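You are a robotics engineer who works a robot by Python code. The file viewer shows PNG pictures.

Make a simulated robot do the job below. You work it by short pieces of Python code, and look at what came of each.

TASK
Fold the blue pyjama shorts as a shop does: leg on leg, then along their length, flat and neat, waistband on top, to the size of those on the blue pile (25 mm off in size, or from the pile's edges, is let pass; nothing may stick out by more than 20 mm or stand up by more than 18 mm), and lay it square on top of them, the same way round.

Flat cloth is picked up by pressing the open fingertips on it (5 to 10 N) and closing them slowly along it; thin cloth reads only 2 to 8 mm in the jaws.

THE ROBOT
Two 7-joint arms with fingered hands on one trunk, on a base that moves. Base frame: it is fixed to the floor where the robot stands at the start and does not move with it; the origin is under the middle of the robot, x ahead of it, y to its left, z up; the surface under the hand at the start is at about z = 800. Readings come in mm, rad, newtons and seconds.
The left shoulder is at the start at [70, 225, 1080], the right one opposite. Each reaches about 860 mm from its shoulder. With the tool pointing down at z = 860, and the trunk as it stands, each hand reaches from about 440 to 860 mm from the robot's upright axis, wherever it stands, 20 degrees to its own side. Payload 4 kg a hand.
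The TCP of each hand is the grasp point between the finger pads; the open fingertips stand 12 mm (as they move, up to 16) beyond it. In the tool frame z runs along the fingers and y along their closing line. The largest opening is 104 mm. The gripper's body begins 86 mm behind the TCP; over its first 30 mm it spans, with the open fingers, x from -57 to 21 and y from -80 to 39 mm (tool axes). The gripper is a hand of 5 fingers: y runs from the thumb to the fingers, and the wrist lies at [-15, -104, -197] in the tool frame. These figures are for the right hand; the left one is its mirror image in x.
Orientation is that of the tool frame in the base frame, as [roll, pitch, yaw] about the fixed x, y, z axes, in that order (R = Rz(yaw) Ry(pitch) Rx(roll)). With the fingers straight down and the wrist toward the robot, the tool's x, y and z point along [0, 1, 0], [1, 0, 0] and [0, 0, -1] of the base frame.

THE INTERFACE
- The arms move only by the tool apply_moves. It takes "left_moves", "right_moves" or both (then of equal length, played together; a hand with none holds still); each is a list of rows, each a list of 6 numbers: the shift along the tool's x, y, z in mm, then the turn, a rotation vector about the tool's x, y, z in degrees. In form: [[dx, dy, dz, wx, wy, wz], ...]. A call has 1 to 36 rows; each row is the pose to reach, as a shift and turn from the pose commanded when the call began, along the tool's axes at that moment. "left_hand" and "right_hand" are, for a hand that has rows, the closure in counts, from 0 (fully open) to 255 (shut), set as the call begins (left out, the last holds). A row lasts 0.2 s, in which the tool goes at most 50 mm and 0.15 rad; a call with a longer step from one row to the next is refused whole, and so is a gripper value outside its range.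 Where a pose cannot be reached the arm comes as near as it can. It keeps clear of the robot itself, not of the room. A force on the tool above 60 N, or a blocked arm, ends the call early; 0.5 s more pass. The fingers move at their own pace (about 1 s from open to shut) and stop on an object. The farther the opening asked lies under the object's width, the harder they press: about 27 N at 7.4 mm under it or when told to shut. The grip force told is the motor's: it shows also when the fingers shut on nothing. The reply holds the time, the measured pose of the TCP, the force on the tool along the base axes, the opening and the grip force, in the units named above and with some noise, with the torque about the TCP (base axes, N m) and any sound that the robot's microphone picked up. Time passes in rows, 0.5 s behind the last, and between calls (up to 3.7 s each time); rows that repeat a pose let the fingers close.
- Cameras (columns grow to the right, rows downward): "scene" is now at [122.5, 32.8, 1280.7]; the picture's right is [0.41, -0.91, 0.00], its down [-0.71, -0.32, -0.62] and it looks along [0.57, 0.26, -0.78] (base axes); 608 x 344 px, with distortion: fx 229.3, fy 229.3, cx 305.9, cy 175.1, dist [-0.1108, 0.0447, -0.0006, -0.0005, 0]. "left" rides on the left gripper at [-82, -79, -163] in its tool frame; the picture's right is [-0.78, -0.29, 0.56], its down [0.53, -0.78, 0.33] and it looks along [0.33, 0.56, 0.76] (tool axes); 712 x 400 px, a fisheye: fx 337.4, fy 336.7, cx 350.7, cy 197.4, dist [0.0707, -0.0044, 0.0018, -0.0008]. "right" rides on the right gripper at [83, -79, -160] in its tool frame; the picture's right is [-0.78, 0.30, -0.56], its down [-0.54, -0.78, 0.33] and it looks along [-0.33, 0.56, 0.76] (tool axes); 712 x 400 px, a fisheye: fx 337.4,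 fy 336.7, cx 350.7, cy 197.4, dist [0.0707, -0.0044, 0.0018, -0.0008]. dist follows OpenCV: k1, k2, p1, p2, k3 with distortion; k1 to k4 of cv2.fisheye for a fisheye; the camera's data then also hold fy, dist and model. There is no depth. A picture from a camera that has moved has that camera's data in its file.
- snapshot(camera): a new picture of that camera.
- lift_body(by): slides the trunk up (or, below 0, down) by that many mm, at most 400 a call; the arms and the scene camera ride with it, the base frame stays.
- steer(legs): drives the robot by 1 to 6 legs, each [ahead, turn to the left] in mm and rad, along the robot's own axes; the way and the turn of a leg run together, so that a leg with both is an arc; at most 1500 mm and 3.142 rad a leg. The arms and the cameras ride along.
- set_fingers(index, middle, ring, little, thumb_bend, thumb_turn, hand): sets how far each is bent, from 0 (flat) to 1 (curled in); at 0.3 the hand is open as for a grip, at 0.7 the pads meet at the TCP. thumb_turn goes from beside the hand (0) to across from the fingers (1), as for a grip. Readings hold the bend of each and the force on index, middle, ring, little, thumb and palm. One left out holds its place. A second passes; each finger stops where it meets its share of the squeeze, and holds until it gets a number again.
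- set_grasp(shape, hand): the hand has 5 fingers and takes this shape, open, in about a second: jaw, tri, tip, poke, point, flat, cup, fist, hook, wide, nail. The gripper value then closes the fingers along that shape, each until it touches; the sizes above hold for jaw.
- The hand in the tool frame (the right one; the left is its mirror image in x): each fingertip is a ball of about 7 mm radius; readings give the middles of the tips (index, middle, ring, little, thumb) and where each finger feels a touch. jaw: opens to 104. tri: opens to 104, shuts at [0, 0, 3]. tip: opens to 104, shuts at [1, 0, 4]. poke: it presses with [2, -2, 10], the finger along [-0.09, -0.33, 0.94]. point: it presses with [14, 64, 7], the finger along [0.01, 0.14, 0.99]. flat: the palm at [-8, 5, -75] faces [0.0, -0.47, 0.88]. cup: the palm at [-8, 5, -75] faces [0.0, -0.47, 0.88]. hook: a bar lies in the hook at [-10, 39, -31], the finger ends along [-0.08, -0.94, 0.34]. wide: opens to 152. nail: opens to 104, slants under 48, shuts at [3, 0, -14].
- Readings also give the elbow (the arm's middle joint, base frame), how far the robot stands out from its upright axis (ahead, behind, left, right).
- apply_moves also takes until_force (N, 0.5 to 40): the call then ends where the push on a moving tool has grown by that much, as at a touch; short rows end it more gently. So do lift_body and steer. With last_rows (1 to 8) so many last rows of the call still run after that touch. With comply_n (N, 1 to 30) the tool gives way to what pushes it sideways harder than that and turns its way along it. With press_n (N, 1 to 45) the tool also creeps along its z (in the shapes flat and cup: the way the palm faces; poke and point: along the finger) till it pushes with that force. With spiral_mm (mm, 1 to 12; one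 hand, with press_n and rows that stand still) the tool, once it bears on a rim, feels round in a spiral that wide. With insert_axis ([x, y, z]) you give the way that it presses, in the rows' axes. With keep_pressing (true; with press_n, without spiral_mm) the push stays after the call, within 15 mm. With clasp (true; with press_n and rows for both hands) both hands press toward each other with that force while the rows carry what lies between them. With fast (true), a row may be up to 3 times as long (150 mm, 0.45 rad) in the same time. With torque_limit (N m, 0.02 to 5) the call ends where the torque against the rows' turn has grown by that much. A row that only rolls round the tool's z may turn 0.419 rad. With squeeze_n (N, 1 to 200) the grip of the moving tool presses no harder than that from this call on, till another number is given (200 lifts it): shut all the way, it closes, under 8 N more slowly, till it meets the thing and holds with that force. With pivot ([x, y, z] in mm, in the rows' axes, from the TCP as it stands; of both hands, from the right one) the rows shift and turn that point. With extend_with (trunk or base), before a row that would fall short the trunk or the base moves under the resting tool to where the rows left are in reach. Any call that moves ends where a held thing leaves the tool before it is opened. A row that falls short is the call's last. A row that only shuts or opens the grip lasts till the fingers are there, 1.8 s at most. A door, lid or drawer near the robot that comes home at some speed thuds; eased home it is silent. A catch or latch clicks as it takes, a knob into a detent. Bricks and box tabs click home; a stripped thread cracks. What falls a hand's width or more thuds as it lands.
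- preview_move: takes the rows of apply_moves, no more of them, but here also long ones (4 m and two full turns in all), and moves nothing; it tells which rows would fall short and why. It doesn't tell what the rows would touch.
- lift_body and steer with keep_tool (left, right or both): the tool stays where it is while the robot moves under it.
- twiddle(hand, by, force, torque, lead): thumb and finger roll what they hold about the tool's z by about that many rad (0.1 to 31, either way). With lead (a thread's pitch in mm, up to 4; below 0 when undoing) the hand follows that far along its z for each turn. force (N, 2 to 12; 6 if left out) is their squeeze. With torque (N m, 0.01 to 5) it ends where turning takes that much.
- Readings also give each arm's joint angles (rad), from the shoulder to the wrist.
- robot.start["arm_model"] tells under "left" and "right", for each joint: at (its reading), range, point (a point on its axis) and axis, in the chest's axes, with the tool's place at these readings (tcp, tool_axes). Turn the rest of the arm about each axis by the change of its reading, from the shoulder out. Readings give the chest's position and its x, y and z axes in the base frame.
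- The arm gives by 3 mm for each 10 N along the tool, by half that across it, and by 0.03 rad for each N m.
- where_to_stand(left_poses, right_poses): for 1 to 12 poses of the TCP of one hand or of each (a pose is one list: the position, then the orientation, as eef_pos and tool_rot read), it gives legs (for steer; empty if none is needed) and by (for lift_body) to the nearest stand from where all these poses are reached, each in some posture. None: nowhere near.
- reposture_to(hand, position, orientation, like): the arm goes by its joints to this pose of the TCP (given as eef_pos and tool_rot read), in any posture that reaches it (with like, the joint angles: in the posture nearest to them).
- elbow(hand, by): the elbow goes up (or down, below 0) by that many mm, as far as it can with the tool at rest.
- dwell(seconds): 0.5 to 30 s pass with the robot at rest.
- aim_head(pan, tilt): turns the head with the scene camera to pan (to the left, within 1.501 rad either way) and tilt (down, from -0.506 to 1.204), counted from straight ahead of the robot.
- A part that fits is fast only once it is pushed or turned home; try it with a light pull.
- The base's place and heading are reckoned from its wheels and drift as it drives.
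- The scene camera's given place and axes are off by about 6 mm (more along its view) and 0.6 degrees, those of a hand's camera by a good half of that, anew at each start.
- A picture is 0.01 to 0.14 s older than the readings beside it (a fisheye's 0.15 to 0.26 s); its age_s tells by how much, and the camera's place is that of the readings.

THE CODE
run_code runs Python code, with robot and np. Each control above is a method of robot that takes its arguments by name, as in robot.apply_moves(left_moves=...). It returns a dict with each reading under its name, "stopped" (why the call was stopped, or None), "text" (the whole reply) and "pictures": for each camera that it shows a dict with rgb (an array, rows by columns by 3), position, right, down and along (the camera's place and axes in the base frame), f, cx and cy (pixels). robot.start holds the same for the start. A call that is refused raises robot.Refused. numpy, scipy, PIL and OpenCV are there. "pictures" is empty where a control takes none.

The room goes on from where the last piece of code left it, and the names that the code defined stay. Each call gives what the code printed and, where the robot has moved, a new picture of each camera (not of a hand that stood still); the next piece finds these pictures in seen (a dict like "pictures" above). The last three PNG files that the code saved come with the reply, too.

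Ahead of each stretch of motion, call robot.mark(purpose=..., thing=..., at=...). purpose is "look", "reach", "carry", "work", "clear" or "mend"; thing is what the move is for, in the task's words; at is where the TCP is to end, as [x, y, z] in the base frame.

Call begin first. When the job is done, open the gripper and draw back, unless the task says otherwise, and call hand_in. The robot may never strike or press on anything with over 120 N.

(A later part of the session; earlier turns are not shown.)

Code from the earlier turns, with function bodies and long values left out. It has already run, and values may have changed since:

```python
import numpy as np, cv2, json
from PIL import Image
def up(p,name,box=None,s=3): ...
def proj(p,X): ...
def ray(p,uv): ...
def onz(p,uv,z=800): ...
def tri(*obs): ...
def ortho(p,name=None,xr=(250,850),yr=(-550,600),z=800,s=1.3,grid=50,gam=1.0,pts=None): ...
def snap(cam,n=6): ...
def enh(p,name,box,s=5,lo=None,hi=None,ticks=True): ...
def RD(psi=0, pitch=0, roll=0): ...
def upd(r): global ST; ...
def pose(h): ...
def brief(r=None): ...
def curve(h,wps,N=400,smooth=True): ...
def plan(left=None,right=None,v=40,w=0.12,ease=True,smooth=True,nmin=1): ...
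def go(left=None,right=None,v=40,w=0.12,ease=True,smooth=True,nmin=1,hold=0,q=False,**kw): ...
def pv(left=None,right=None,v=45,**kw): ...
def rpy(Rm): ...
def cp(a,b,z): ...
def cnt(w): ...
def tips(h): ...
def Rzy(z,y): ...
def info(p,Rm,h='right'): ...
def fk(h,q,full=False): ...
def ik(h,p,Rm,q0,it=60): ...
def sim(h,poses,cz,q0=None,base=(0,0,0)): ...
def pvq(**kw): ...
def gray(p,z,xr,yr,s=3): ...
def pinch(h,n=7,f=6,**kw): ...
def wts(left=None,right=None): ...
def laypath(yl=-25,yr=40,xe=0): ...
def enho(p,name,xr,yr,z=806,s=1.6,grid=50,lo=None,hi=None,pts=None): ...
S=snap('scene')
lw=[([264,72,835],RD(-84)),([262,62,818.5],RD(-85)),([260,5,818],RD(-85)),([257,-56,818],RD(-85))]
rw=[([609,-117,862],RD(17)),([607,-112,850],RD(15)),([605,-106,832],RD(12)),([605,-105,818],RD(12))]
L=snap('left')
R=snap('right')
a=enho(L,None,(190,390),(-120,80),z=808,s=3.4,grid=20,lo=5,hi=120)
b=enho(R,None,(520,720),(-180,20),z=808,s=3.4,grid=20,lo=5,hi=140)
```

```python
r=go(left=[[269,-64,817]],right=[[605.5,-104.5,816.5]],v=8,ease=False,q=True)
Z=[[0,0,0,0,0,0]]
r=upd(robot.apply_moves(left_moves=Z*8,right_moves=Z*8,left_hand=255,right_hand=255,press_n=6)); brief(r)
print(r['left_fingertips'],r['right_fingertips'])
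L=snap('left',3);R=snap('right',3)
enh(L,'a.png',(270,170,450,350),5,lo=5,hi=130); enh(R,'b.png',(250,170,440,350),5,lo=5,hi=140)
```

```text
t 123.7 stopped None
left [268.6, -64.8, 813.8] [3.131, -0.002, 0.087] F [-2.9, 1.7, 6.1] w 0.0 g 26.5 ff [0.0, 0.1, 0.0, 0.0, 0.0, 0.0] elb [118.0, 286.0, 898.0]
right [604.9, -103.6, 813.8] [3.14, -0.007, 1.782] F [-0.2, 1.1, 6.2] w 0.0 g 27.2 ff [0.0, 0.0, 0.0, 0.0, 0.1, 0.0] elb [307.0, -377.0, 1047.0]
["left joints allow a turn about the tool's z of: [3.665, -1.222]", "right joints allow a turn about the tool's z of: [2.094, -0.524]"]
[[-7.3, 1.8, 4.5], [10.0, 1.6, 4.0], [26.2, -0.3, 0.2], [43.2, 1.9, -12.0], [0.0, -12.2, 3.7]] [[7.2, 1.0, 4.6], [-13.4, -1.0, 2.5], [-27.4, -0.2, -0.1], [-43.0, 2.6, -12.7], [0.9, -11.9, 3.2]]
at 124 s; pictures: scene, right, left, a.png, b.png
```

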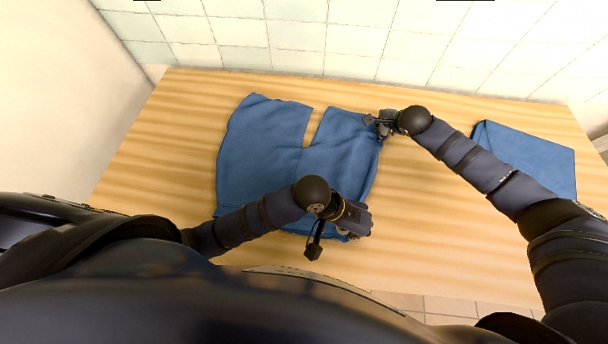

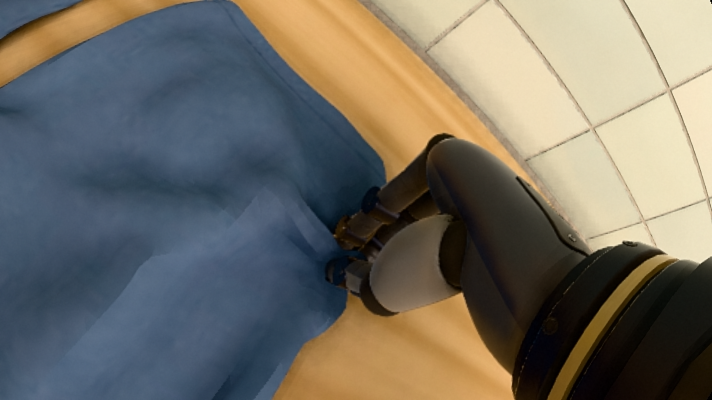

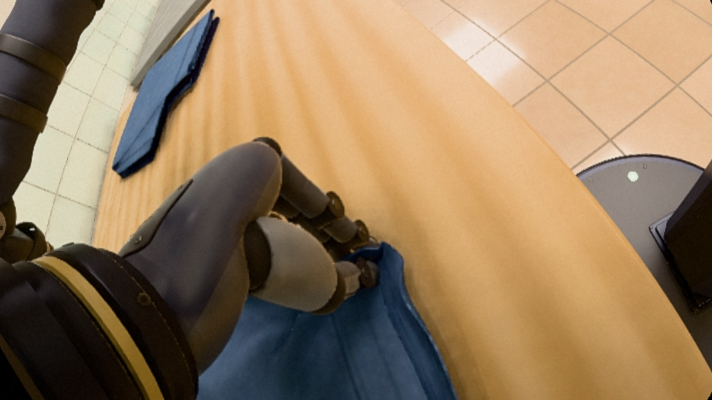

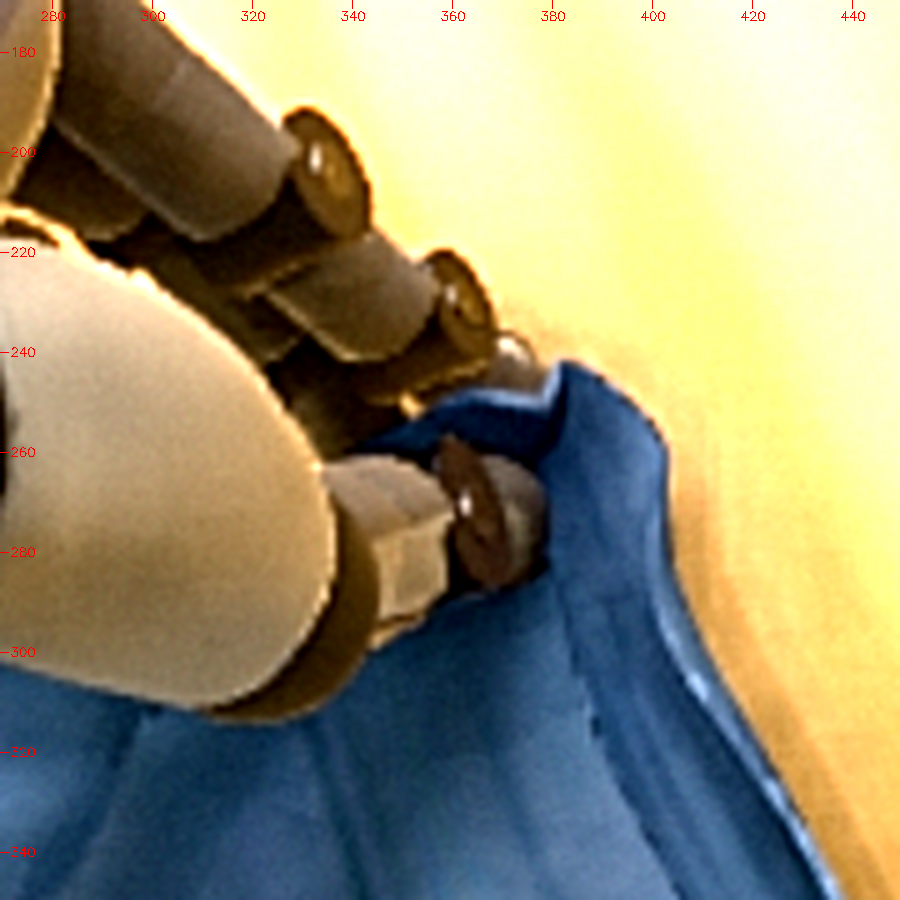

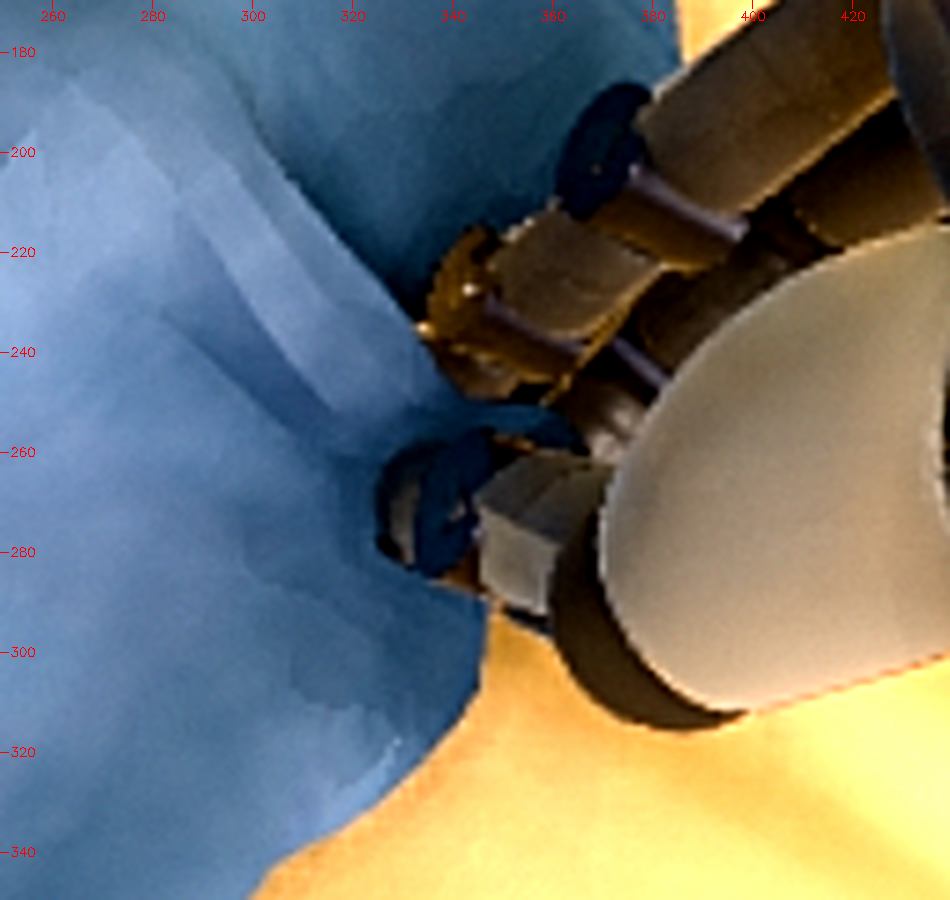

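```python
def foldpath(yl_end=-85,yr_end=25,rr=0):
    lw=[([266,-45,870],RD(-85)),([261,20,925],RD(-85)),([253,122,950],RD(-85)),([244,230,905],RD(yl_end)),([238,305,826],RD(yl_end))]
    rw=[([603,-95,890],RD(12)),([598,-10,985],RD(14)),([589,125,1020],RD(18)),([578,280,945],RD(22,0,rr/2)),([570,385,828],RD(yr_end,0,rr))]
    return lw,rw
lw,rw=foldpath()
pvq(left=lw[:2],right=rw[:2],v=25)
for hd in (28,35):
    print('heading',hd)
    ql=sim('left',lw[:2],1220); qr=sim('right',rw[:2],1220)
    for k in (0.33,0.66): 
        B=(0,0,hd*k)
        ql=sim('left',lw[1:2],1220,ql,B); qr=sim('right',rw[1:2],1220,qr,B)
    sim('left',lw[1:],1220,ql,(0,0,hd)); sim('right',rw[1:],1220,qr,(0,0,hd))
```

```text
10 ['every row is in reach']
heading 28
left [266 -45 870] err 0 0.0 [ 0.3   0.33 -0.98  2.29  0.66 -1.49 -0.21]
left [261  20 925] err 1 0.0 [ 0.49  0.59 -0.96  2.49  0.92 -1.46 -0.05]
right [603 -95 890] err 0 0.0 [ 1.21  0.59 -1.48  1.65 -2.42  1.09 -2.13]
right [598 -10 985] err 0 0.0 [ 1.49  0.4  -1.59  1.64 -2.22  1.2  -2.03]
left [261  20 925] err 0 0.0 [ 0.69  0.49 -1.15  2.38  1.   -1.39 -0.07]
right [598 -10 985] err 0 0.0 [ 1.55  0.64 -1.67  1.8  -2.21  1.2  -1.91]
left [261  20 925] err 0 0.0 [ 0.83  0.36 -1.28  2.26  1.08 -1.33 -0.12]
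right [598 -10 985] err 0 0.0 [ 1.57  0.88 -1.7   1.96 -2.24  1.23 -1.84]
left [261  20 925] err 0 0.0 [ 0.94  0.23 -1.39  2.14  1.17 -1.27 -0.2 ]
left [253 122 950] err 0 0.0 [ 1.02  0.55 -1.29  2.25  1.43 -1.24 -0.39]
left [244 230 905] err 0 0.0 [ 0.94  0.87 -1.26  2.17  1.6  -1.17 -0.82]
left [238 305 826] err 0 0.0 [ 0.81  0.97 -1.27  1.95  1.66 -1.11 -1.21]
right [598 -10 985] err 0 0.0 [ 1.56  1.15 -1.68  2.1  -2.27  1.26 -1.81]
right [ 589  125 1020] err 0 0.0 [ 1.67  0.75 -1.7   1.89 -2.16  1.35 -1.73]
right [578 280 945] err 0 0.0 [ 1.56  0.27 -1.8   1.42 -2.2   1.19 -1.69]
right [570 385 828] err 0 0.0 [ 1.3  -0.17 -1.84  0.68 -2.23  0.92 -1.88]
heading 35
left [266 -45 870] err 0 0.0 [ 0.3   0.33 -0.98  2.29  0.66 -1.49 -0.21]
left [261  20 925] err 1 0.0 [ 0.49  0.59 -0.96  2.49  0.92 -1.46 -0.05]
right [603 -95 890] err 0 0.0 [ 1.21  0.59 -1.48  1.65 -2.42  1.09 -2.13]
right [598 -10 985] err 0 0.0 [ 1.49  0.4  -1.59  1.64 -2.22  1.2  -2.03]
left [261  20 925] err 0 0.0 [ 0.71  0.45 -1.17  2.35  1.01 -1.39 -0.09]
right [598 -10 985] err 0 0.0 [ 1.55  0.7  -1.66  1.84 -2.22  1.22 -1.9 ]
left [261  20 925] err 0 0.0 [ 0.87  0.29 -1.32  2.2   1.12 -1.32 -0.17]
right [598 -10 985] err 0 0.0 [ 1.56  1.01 -1.68  2.03 -2.25  1.25 -1.83]
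left [261  20 925] err 0 0.0 [ 0.98  0.12 -1.43  2.05  1.23 -1.26 -0.28]
left [253 122 950] err 0 0.0 [ 1.07  0.41 -1.34  2.16  1.48 -1.24 -0.47]
left [244 230 905] err 0 0.0 [ 1.01  0.71 -1.32  2.07  1.62 -1.21 -0.87]
left [238 305 826] err 0 0.0 [ 0.89  0.81 -1.34  1.86  1.66 -1.17 -1.23]
right [598 -10 985] err 0 0.0 [ 1.52  1.36 -1.64  2.19 -2.28  1.27 -1.81]
right [ 589  125 1020] err 0 0.0 [ 1.64  0.94 -1.66  2.   -2.19  1.4  -1.71]
right [578 280 945] err 0 0.0 [ 1.56  0.46 -1.79  1.56 -2.25  1.25 -1.63]
right [570 385 828] err 0 0.0 [ 1.35  0.05 -1.87  0.93 -2.27  0.98 -1.71]
at 128 s; pictures: scene
```

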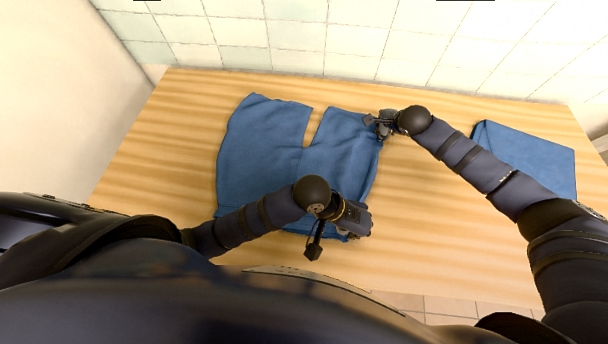

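```python
robot.mark(purpose='work',thing='blue pyjama shorts, folding leg on leg',at=[570,385,828])
r=go(left=lw[:2],right=rw[:2],v=22)
S=snap('scene'); up(S,'a.png',(150,40,500,270),4)
```

```text
t 131.0 stopped None
left [261.7, 19.9, 922.1] [-3.133, 0.0, 0.086] F [-0.3, -0.2, -2.4] w 0.0 g 27.3 ff [0.0, 0.0, 0.0, 0.0, 0.0, 0.1] elb [148.0, 321.0, 913.0]
right [598.1, -10.3, 980.5] [-3.14, 0.003, 1.815] F [0.1, 1.5, -2.3] w 0.0 g 27.3 ff [0.0, 0.0, 0.0, 0.1, 0.1, 0.1] elb [367.0, -322.0, 1112.0]
["left joints allow a turn about the tool's z of: [3.84, 0.0]", "right joints allow a turn about the tool's z of: [2.094, -0.524]"]
at 132 s; pictures: scene, right, left, a.png
```

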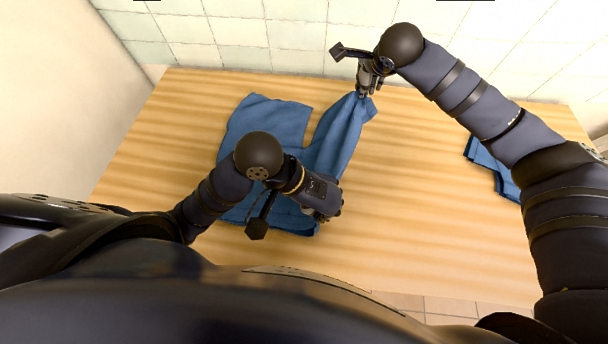

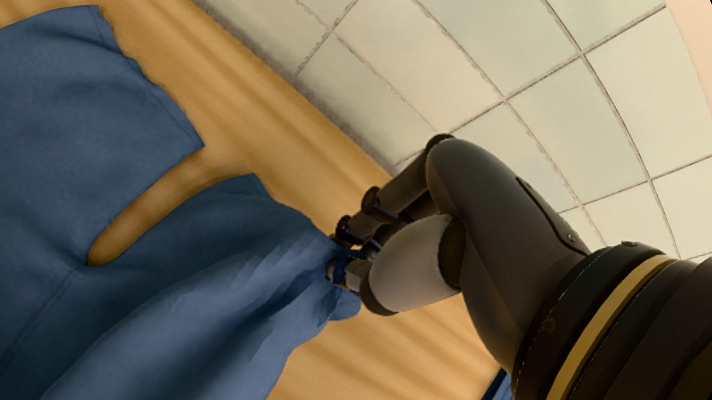

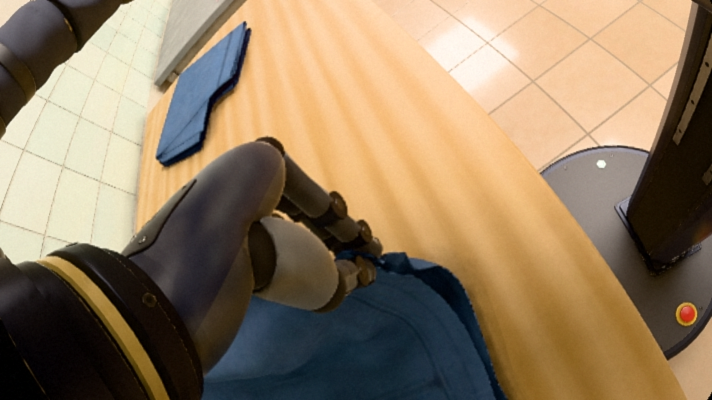

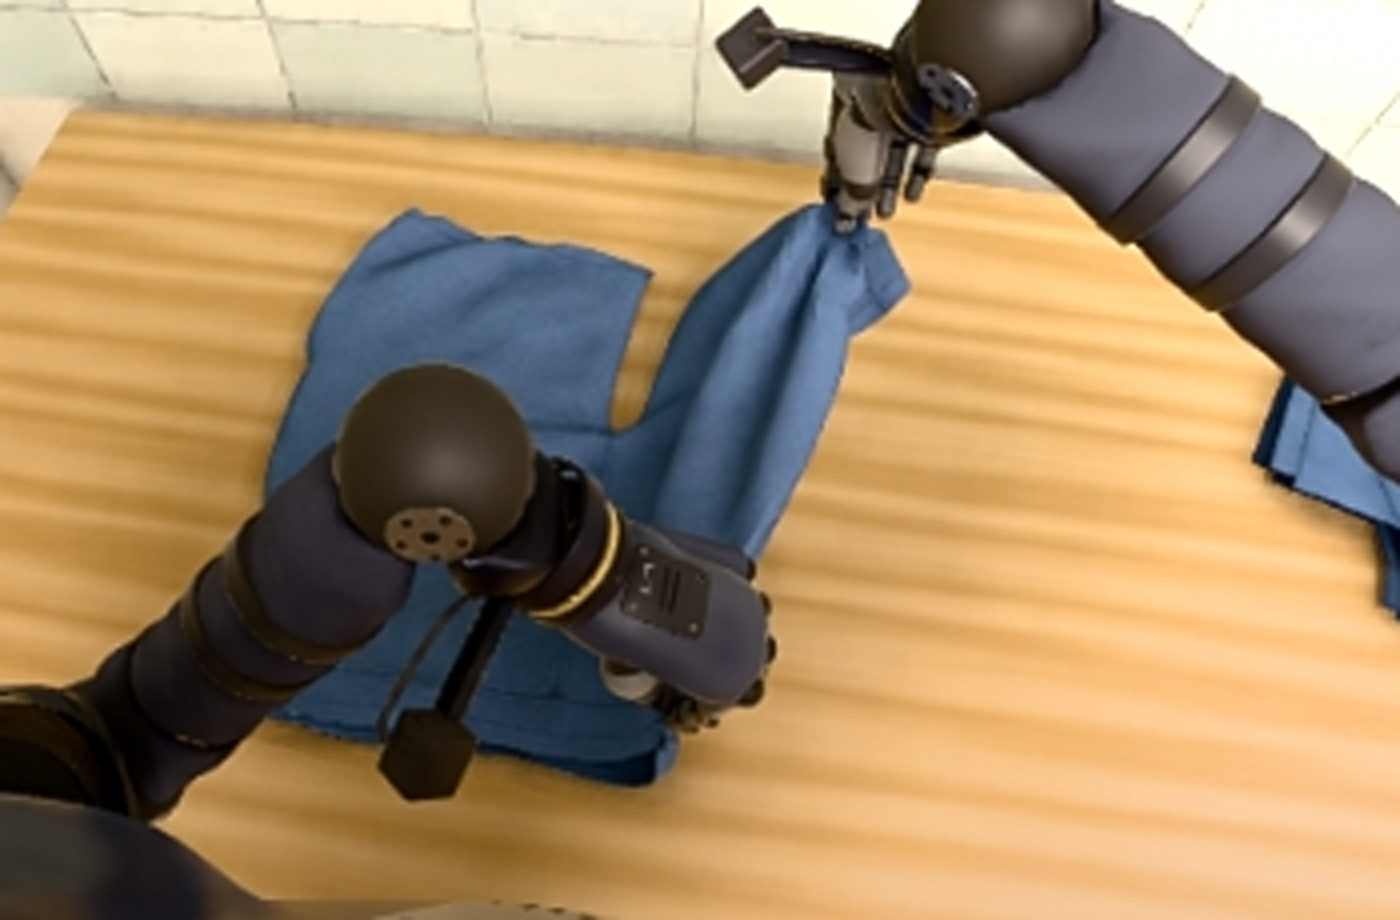

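```python
r=upd(robot.steer(legs=[[0,0.58]],keep_tool='both')); brief(r); print(r['robot x, y, heading'])
lw2=[([253,122,950],RD(-85)),([246,205,925],RD(-85))]
rw2=[([590,125,1025],RD(16)),([582,235,985],RD(20))]
pvq(left=lw2+lw[3:],right=rw2+rw[3:],v=25)
```

```text
t 137.7 stopped None
left [262.7, 16.3, 921.4] [-3.136, 0.0, 0.066] F [0.7, -0.9, -1.8] w 0.0 g 27.4 ff [0.0, 0.1, 0.0, 0.0, 0.0, 0.0] elb [85.0, 282.0, 929.0]
right [598.3, -19.7, 979.9] [-3.138, 0.007, 1.799] F [-1.6, 0.8, 1.9] w 0.0 g 27.2 ff [0.0, 0.1, 0.0, 0.1, 0.0, 0.0] elb [431.0, -359.0, 1162.0]
[1.5, 1.7, 0.565]
21 ['every row is in reach']
at 138 s; pictures: scene, right, left
```

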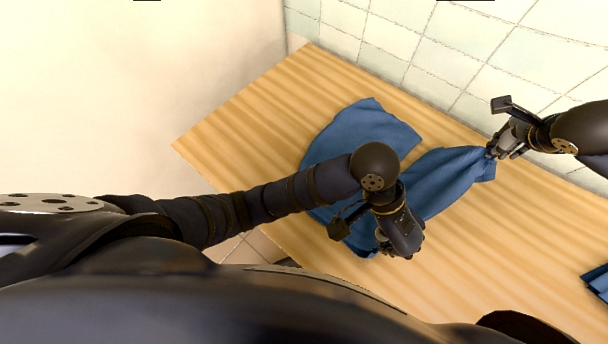

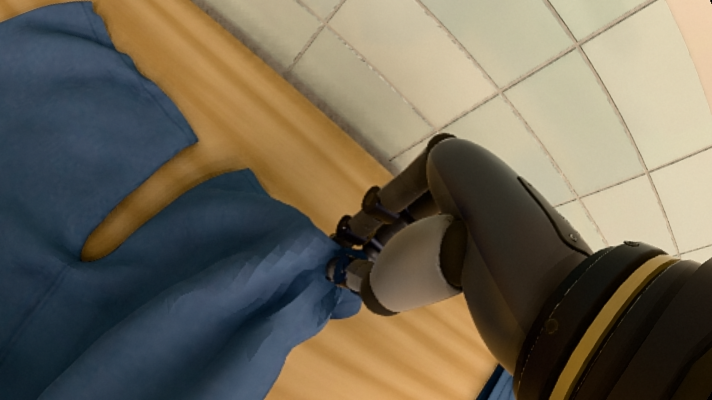

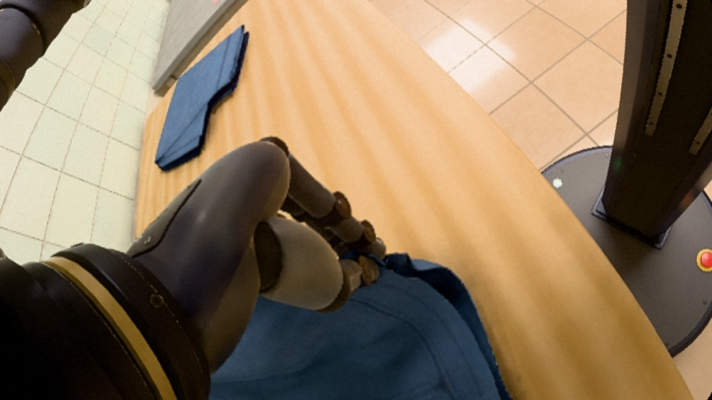

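```python
r=upd(robot.aim_head(pan=-0.2,tilt=1.05))
lw2=[([253,122,950],RD(-85)),([245,215,920],RD(-85))]
rw2=[([590,120,1012],RD(16)),([581,245,965],RD(20))]
r=go(left=lw2,right=rw2,v=24)
S=snap('scene'); up(S,'a.png',(130,60,480,300),4)
_=enho(S,'b.png',(180,780),(-50,470),s=1.7)
```

```text
t 142.4 stopped None
left [244.9, 215.5, 920.2] [-3.14, 0.004, 0.084] F [-0.5, -0.5, -1.9] w 0.0 g 26.8 ff [0.0, 0.0, 0.0, 0.1, 0.0, 0.0] elb [2.0, 458.0, 992.0]
right [581.2, 245.3, 964.9] [3.138, 0.0, 1.916] F [-2.1, 0.6, -1.2] w 0.0 g 26.9 ff [0.0, 0.0, 0.0, 0.1, 0.0, 0.1] elb [489.0, -111.0, 1111.0]
["left joints allow a turn about the tool's z of: [2.967, -1.047]", "right joints allow a turn about the tool's z of: [1.92, -0.873]"]
at 143 s; pictures: scene, right, left, a.png, b.png
```

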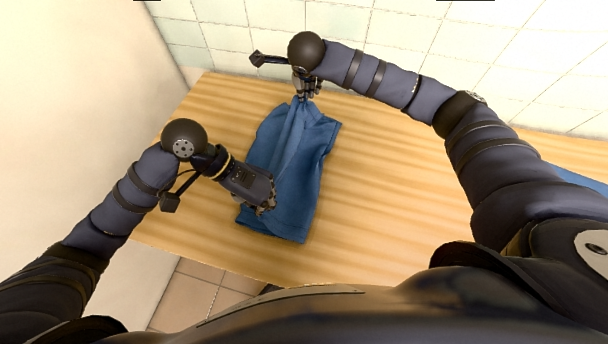

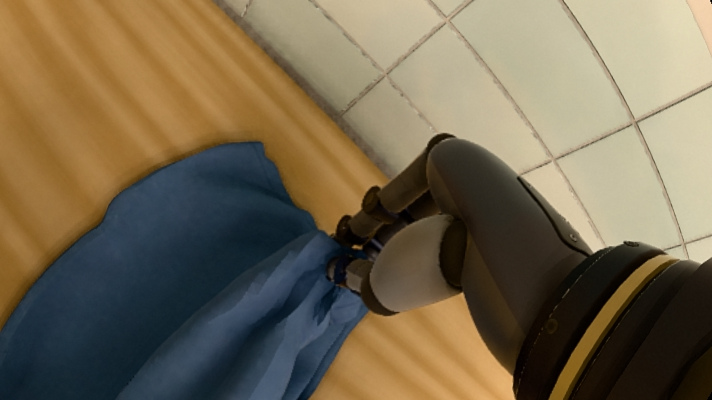

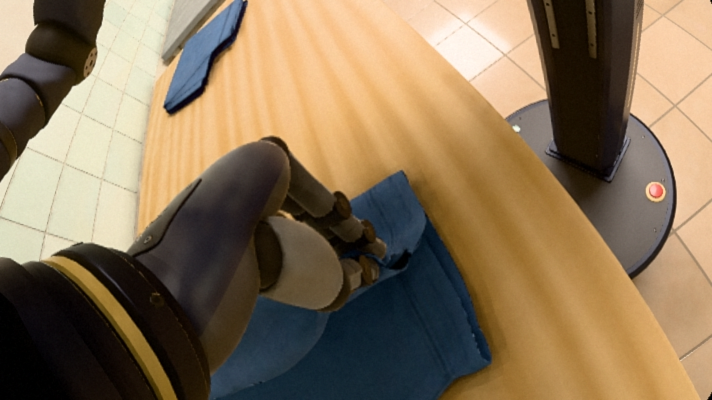

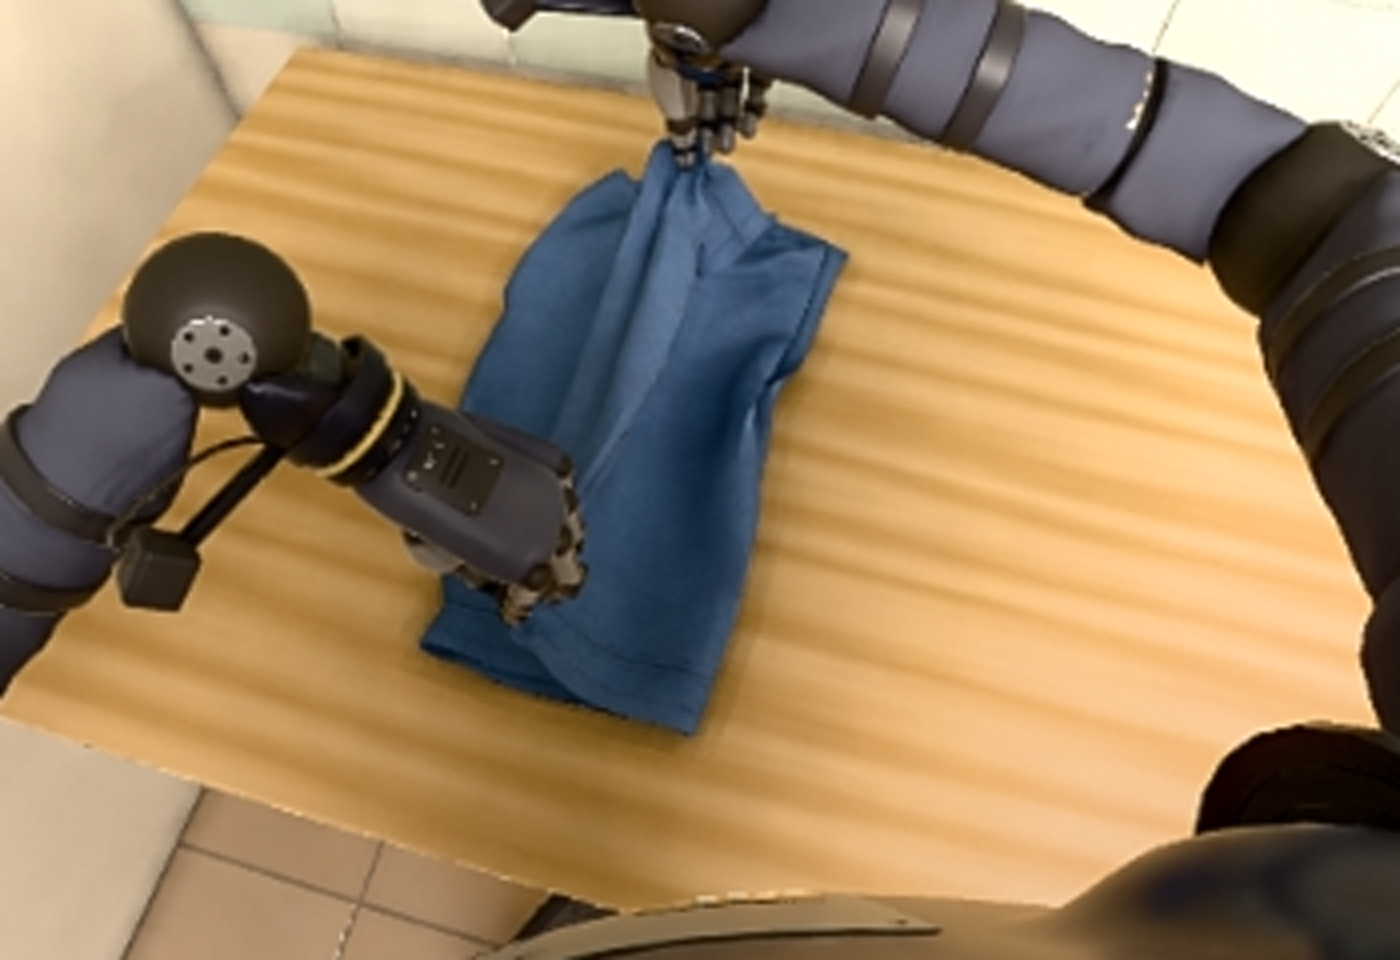

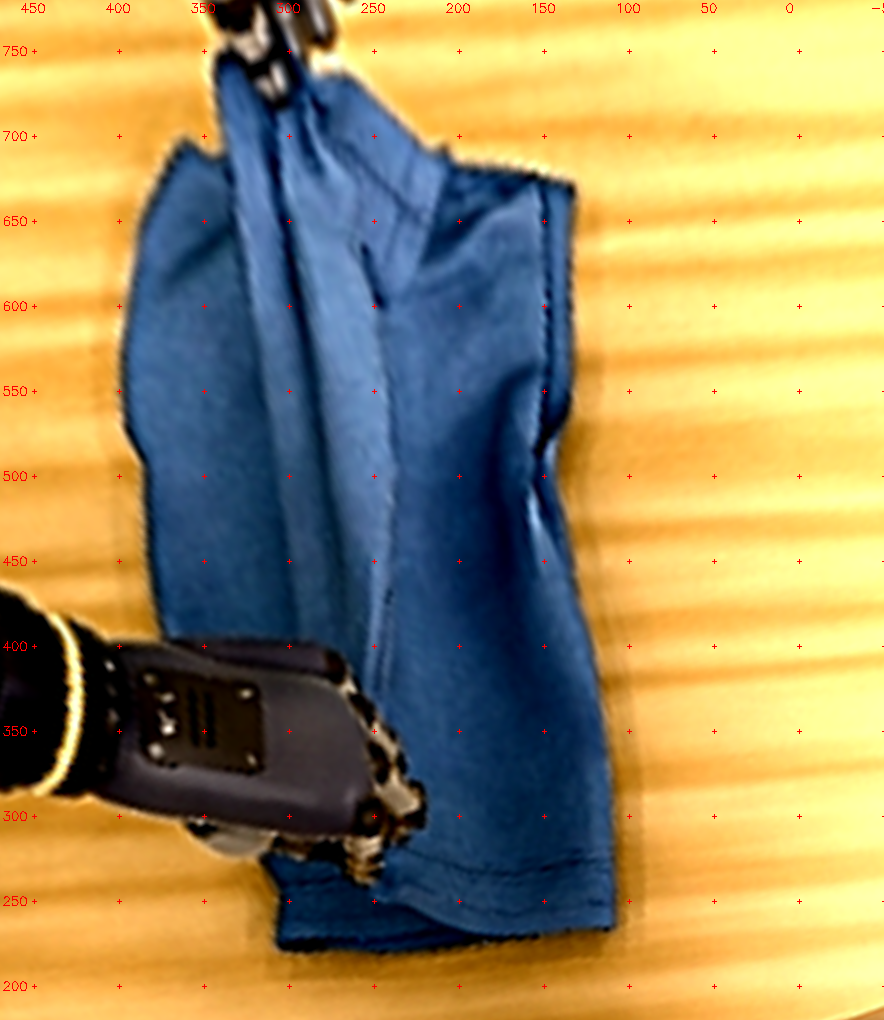

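```python
L=snap('left');R=snap('right')
print(onz(L,[(491,364),(403,171),(452,382)],806), onz(R,[(261,143),(108,207)],806))
enh(L,'a.png',(320,150,520,400),4,lo=5,hi=130)
```

```text
[[219.05141571 296.33666282 806.        ]
 [231.4303272   99.29103122 806.        ]
 [253.95889961 300.29417269 806.        ]] [[697.15024772 362.42514257 806.        ]
 [523.15811801 394.75395743 806.        ]]
at 143 s; pictures: a.png
```

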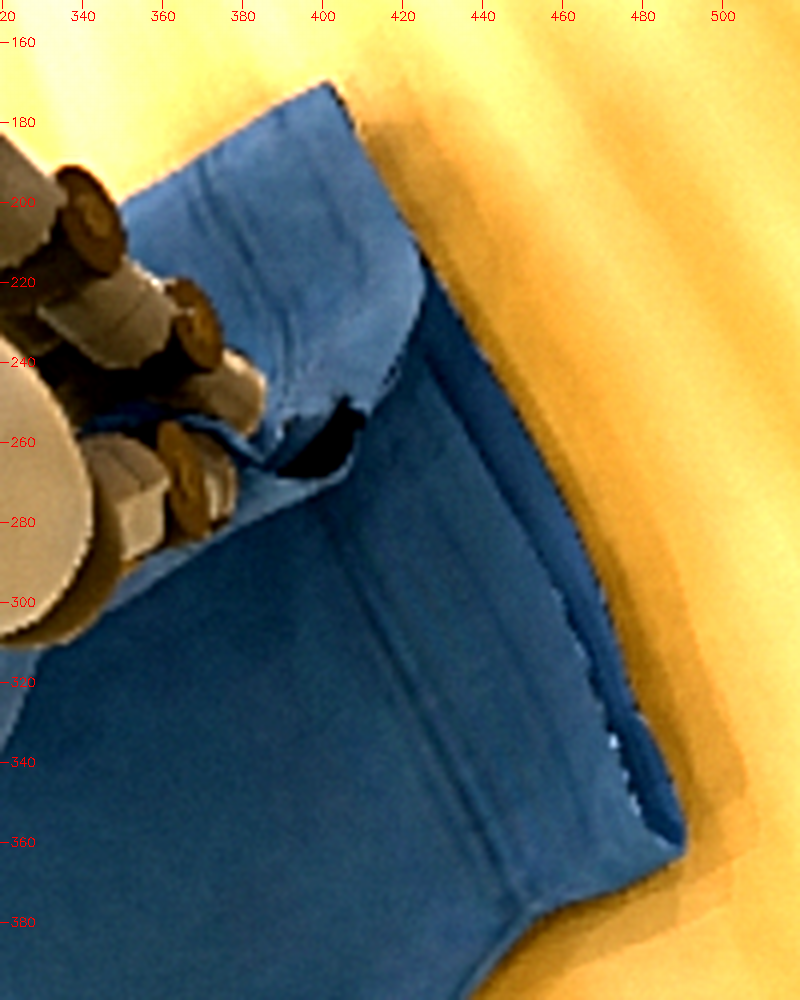

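```python
lw=[([241,265,870],RD(-85,14)),([239,286,829],RD(-85,25))]
rw=[([577,310,895],RD(22)),([575,340,830],RD(22))]
pvq(left=lw,right=rw,v=20)
r=go(left=lw,right=rw,v=20)
S=snap('scene');L=snap('left');R=snap('right')
_=enho(S,'b.png',(180,780),(-50,470),s=1.7,z=810)
```

```text
10 ['every row is in reach']
t 145.2 stopped None
left [238.9, 285.4, 828.5] [2.702, -0.003, 0.094] F [0.2, -0.9, -2.5] w 0.0 g 27.2 ff [0.2, 0.0, 0.0, 0.1, 0.1, 0.0] elb [-73.0, 447.0, 974.0]
right [573.8, 339.7, 830.8] [-3.136, 0.004, 1.957] F [-1.0, -1.6, 3.1] w 0.0 g 27.3 ff [0.0, 0.0, 0.0, 0.0, 0.1, 0.0] elb [452.0, -15.0, 1093.0]
["left joints allow a turn about the tool's z of: [2.094, -2.793]", "right joints allow a turn about the tool's z of: [0.873, -0.873]"]
at 145 s; pictures: scene, right, left, b.png
```

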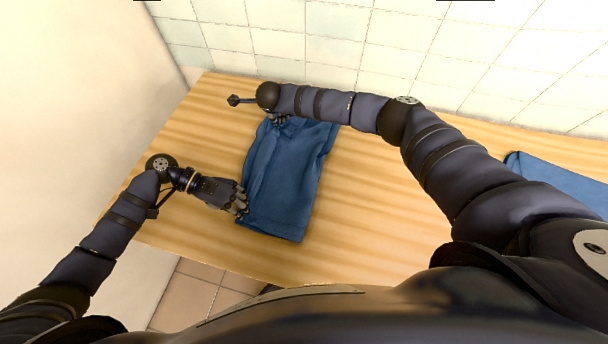

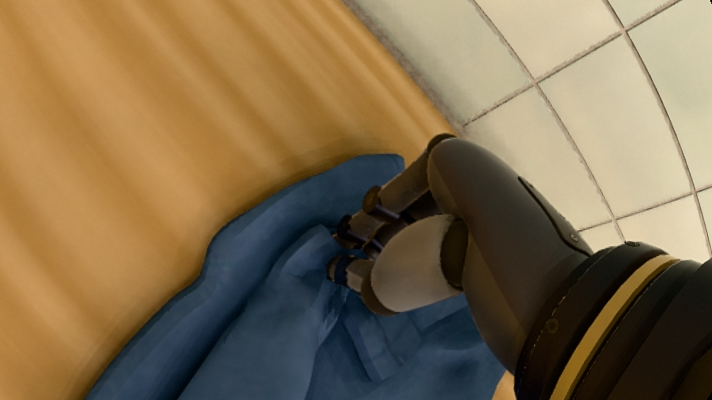

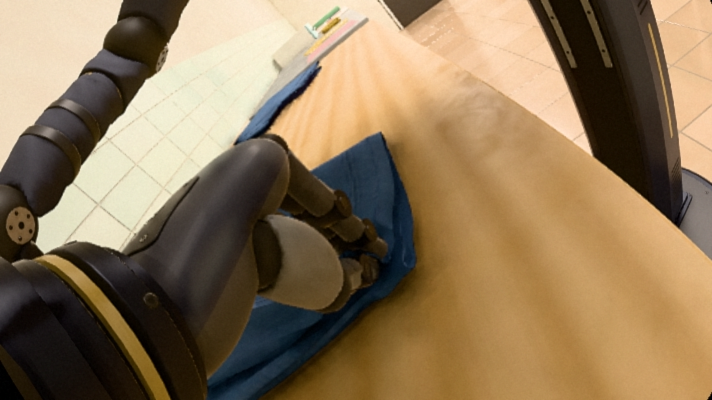

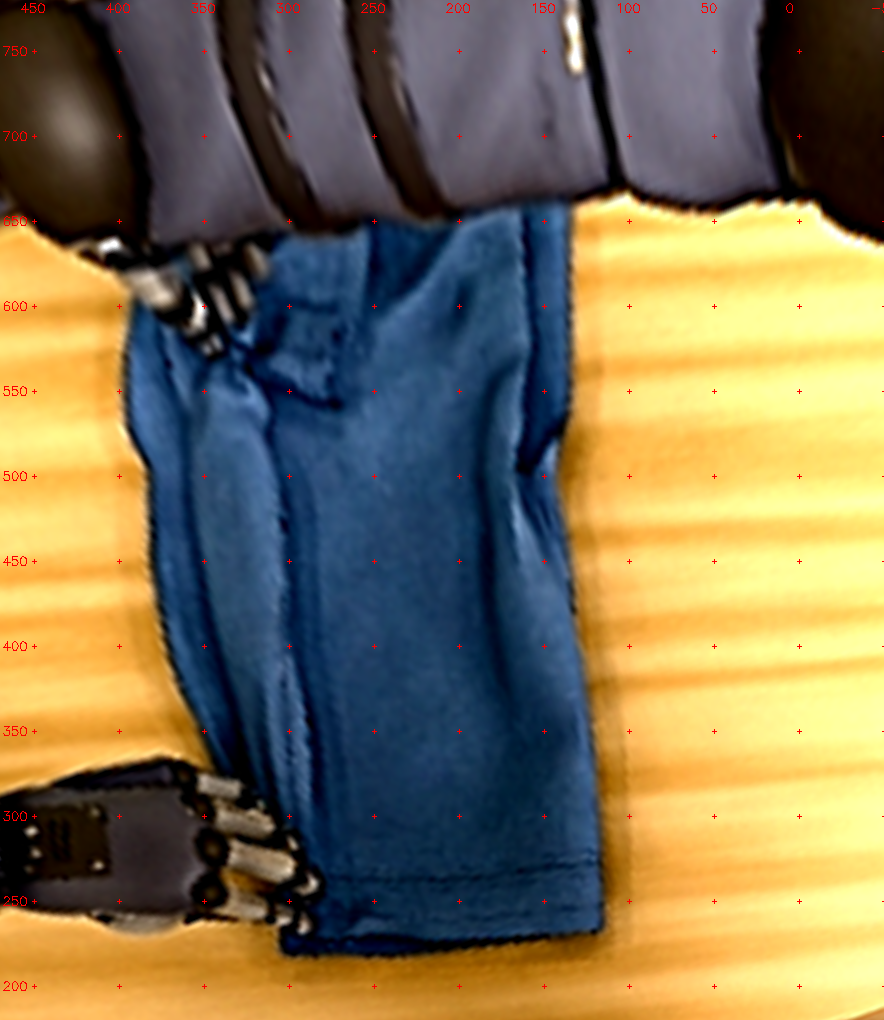

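```python
lw=[([239,290,826],RD(-85,20)),([238,305,822.5],RD(-85,8)),([237,335,822],RD(-85,0)),([250,370,860],RD(-75))]
rw=[([574,340,831],RD(22)),([574,340,845],RD(22)),([565,320,880],RD(24)),([560,250,915],RD(30))]
robot.mark(purpose='clear',thing='blue pyjama shorts',at=[560,250,915])
r=go(left=[lw[0]],right=[rw[0]],v=3,w=0.05,ease=False,left_hand=cnt(22),right_hand=cnt(40),q=True)
r=go(left=lw[1:],right=rw[1:],v=22)
S=snap('scene');L=snap('left');R=snap('right')
_=enho(S,'b.png',(180,780),(-50,470),s=1.7,z=810)
_=enho(R,'c.png',(430,750),(150,450),s=3,z=815,grid=25)
```

```text
t 148.6 stopped None
left [249.3, 369.0, 860.1] [3.142, 0.0, 0.258] F [-1.2, -2.2, -3.2] w 22.1 g 0.1 ff [0.1, 0.0, 0.0, 0.0, 0.0, 0.0] elb [-70.0, 487.0, 1016.0]
right [559.5, 250.8, 915.0] [-3.14, -0.002, 2.094] F [-2.5, 0.6, -1.8] w 40.1 g 0.1 ff [0.0, 0.1, 0.1, 0.0, 0.1, 0.0] elb [497.0, -124.0, 1132.0]
["left joints allow a turn about the tool's z of: [2.618, -2.967]", "right joints allow a turn about the tool's z of: [2.094, -0.873]"]
at 149 s; pictures: scene, right, left, b.png, c.png
```

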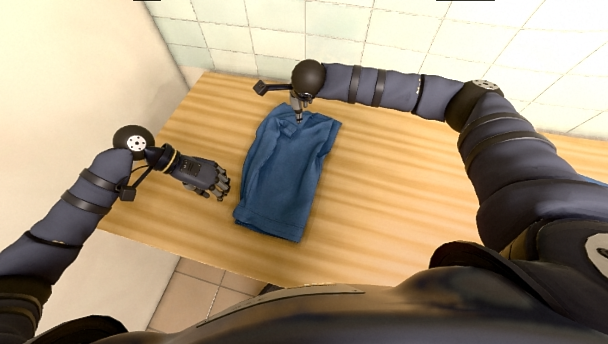

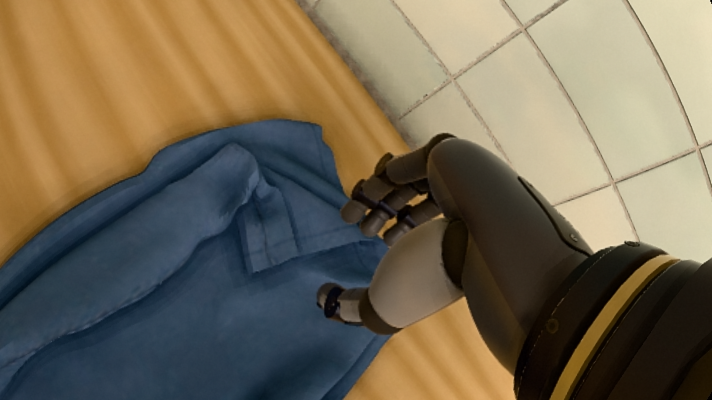

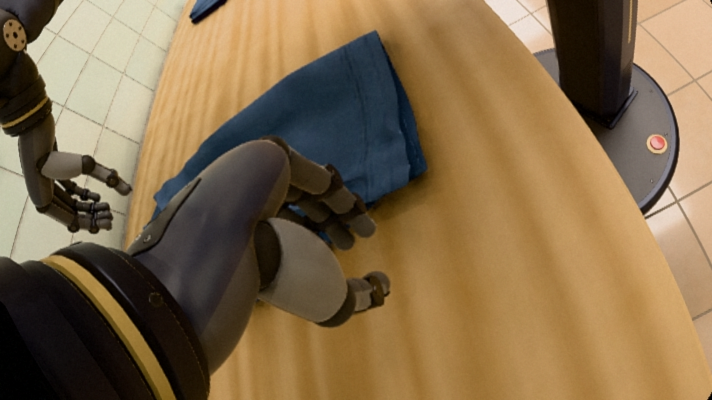

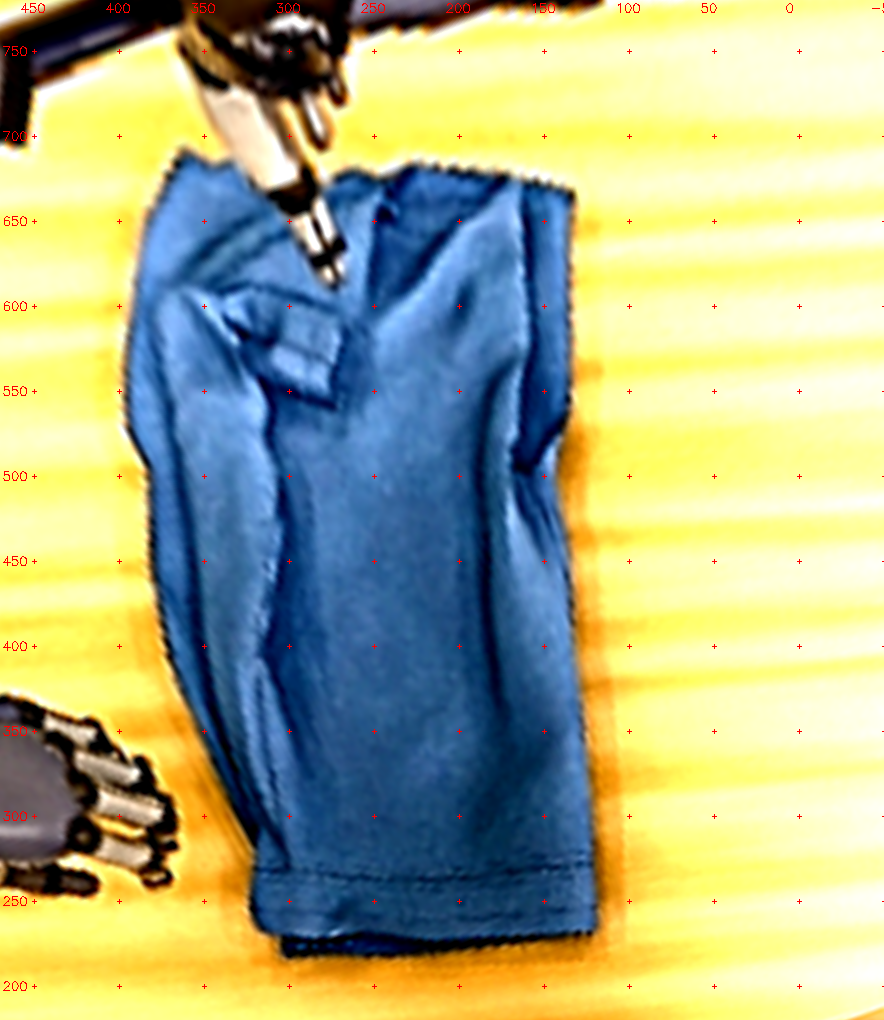

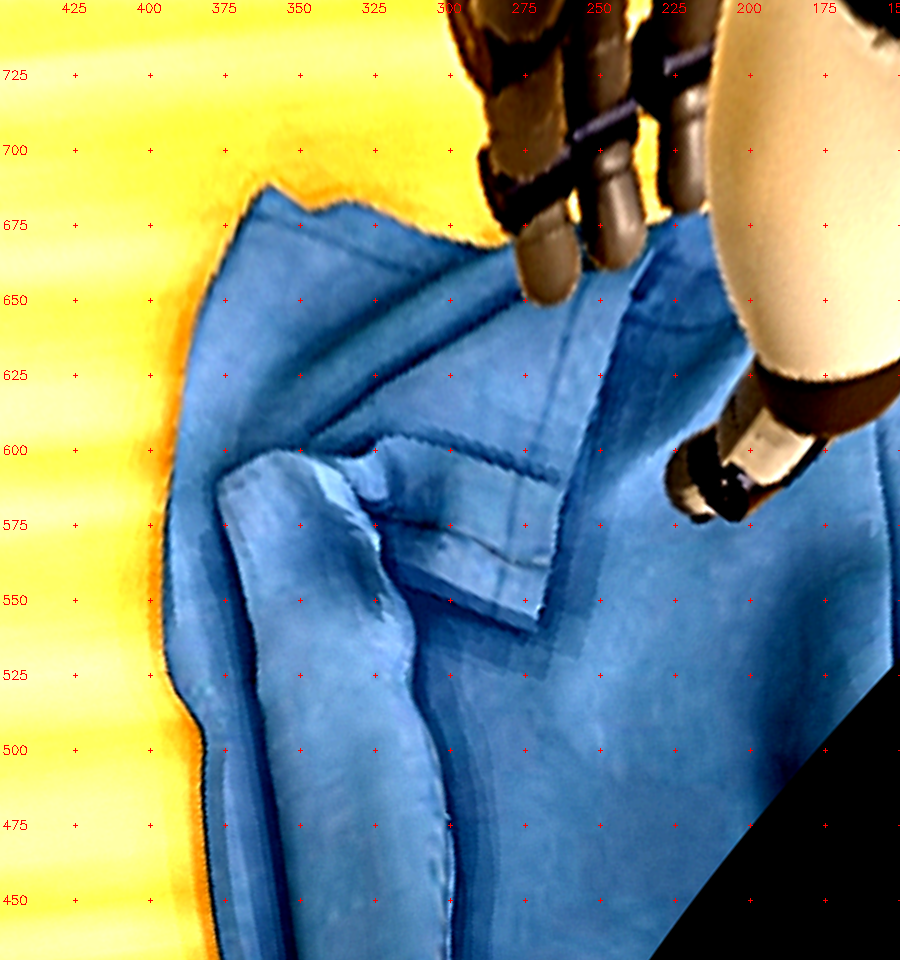

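```python
S=snap('scene',10);R=snap('right',6); S5,R5=S,R
enh(S,'a.png',(240,95,350,190),10)
enh(R,'b.png',(150,110,400,320),5,lo=10,hi=140)
```

```text
at 149 s; pictures: a.png, b.png
```

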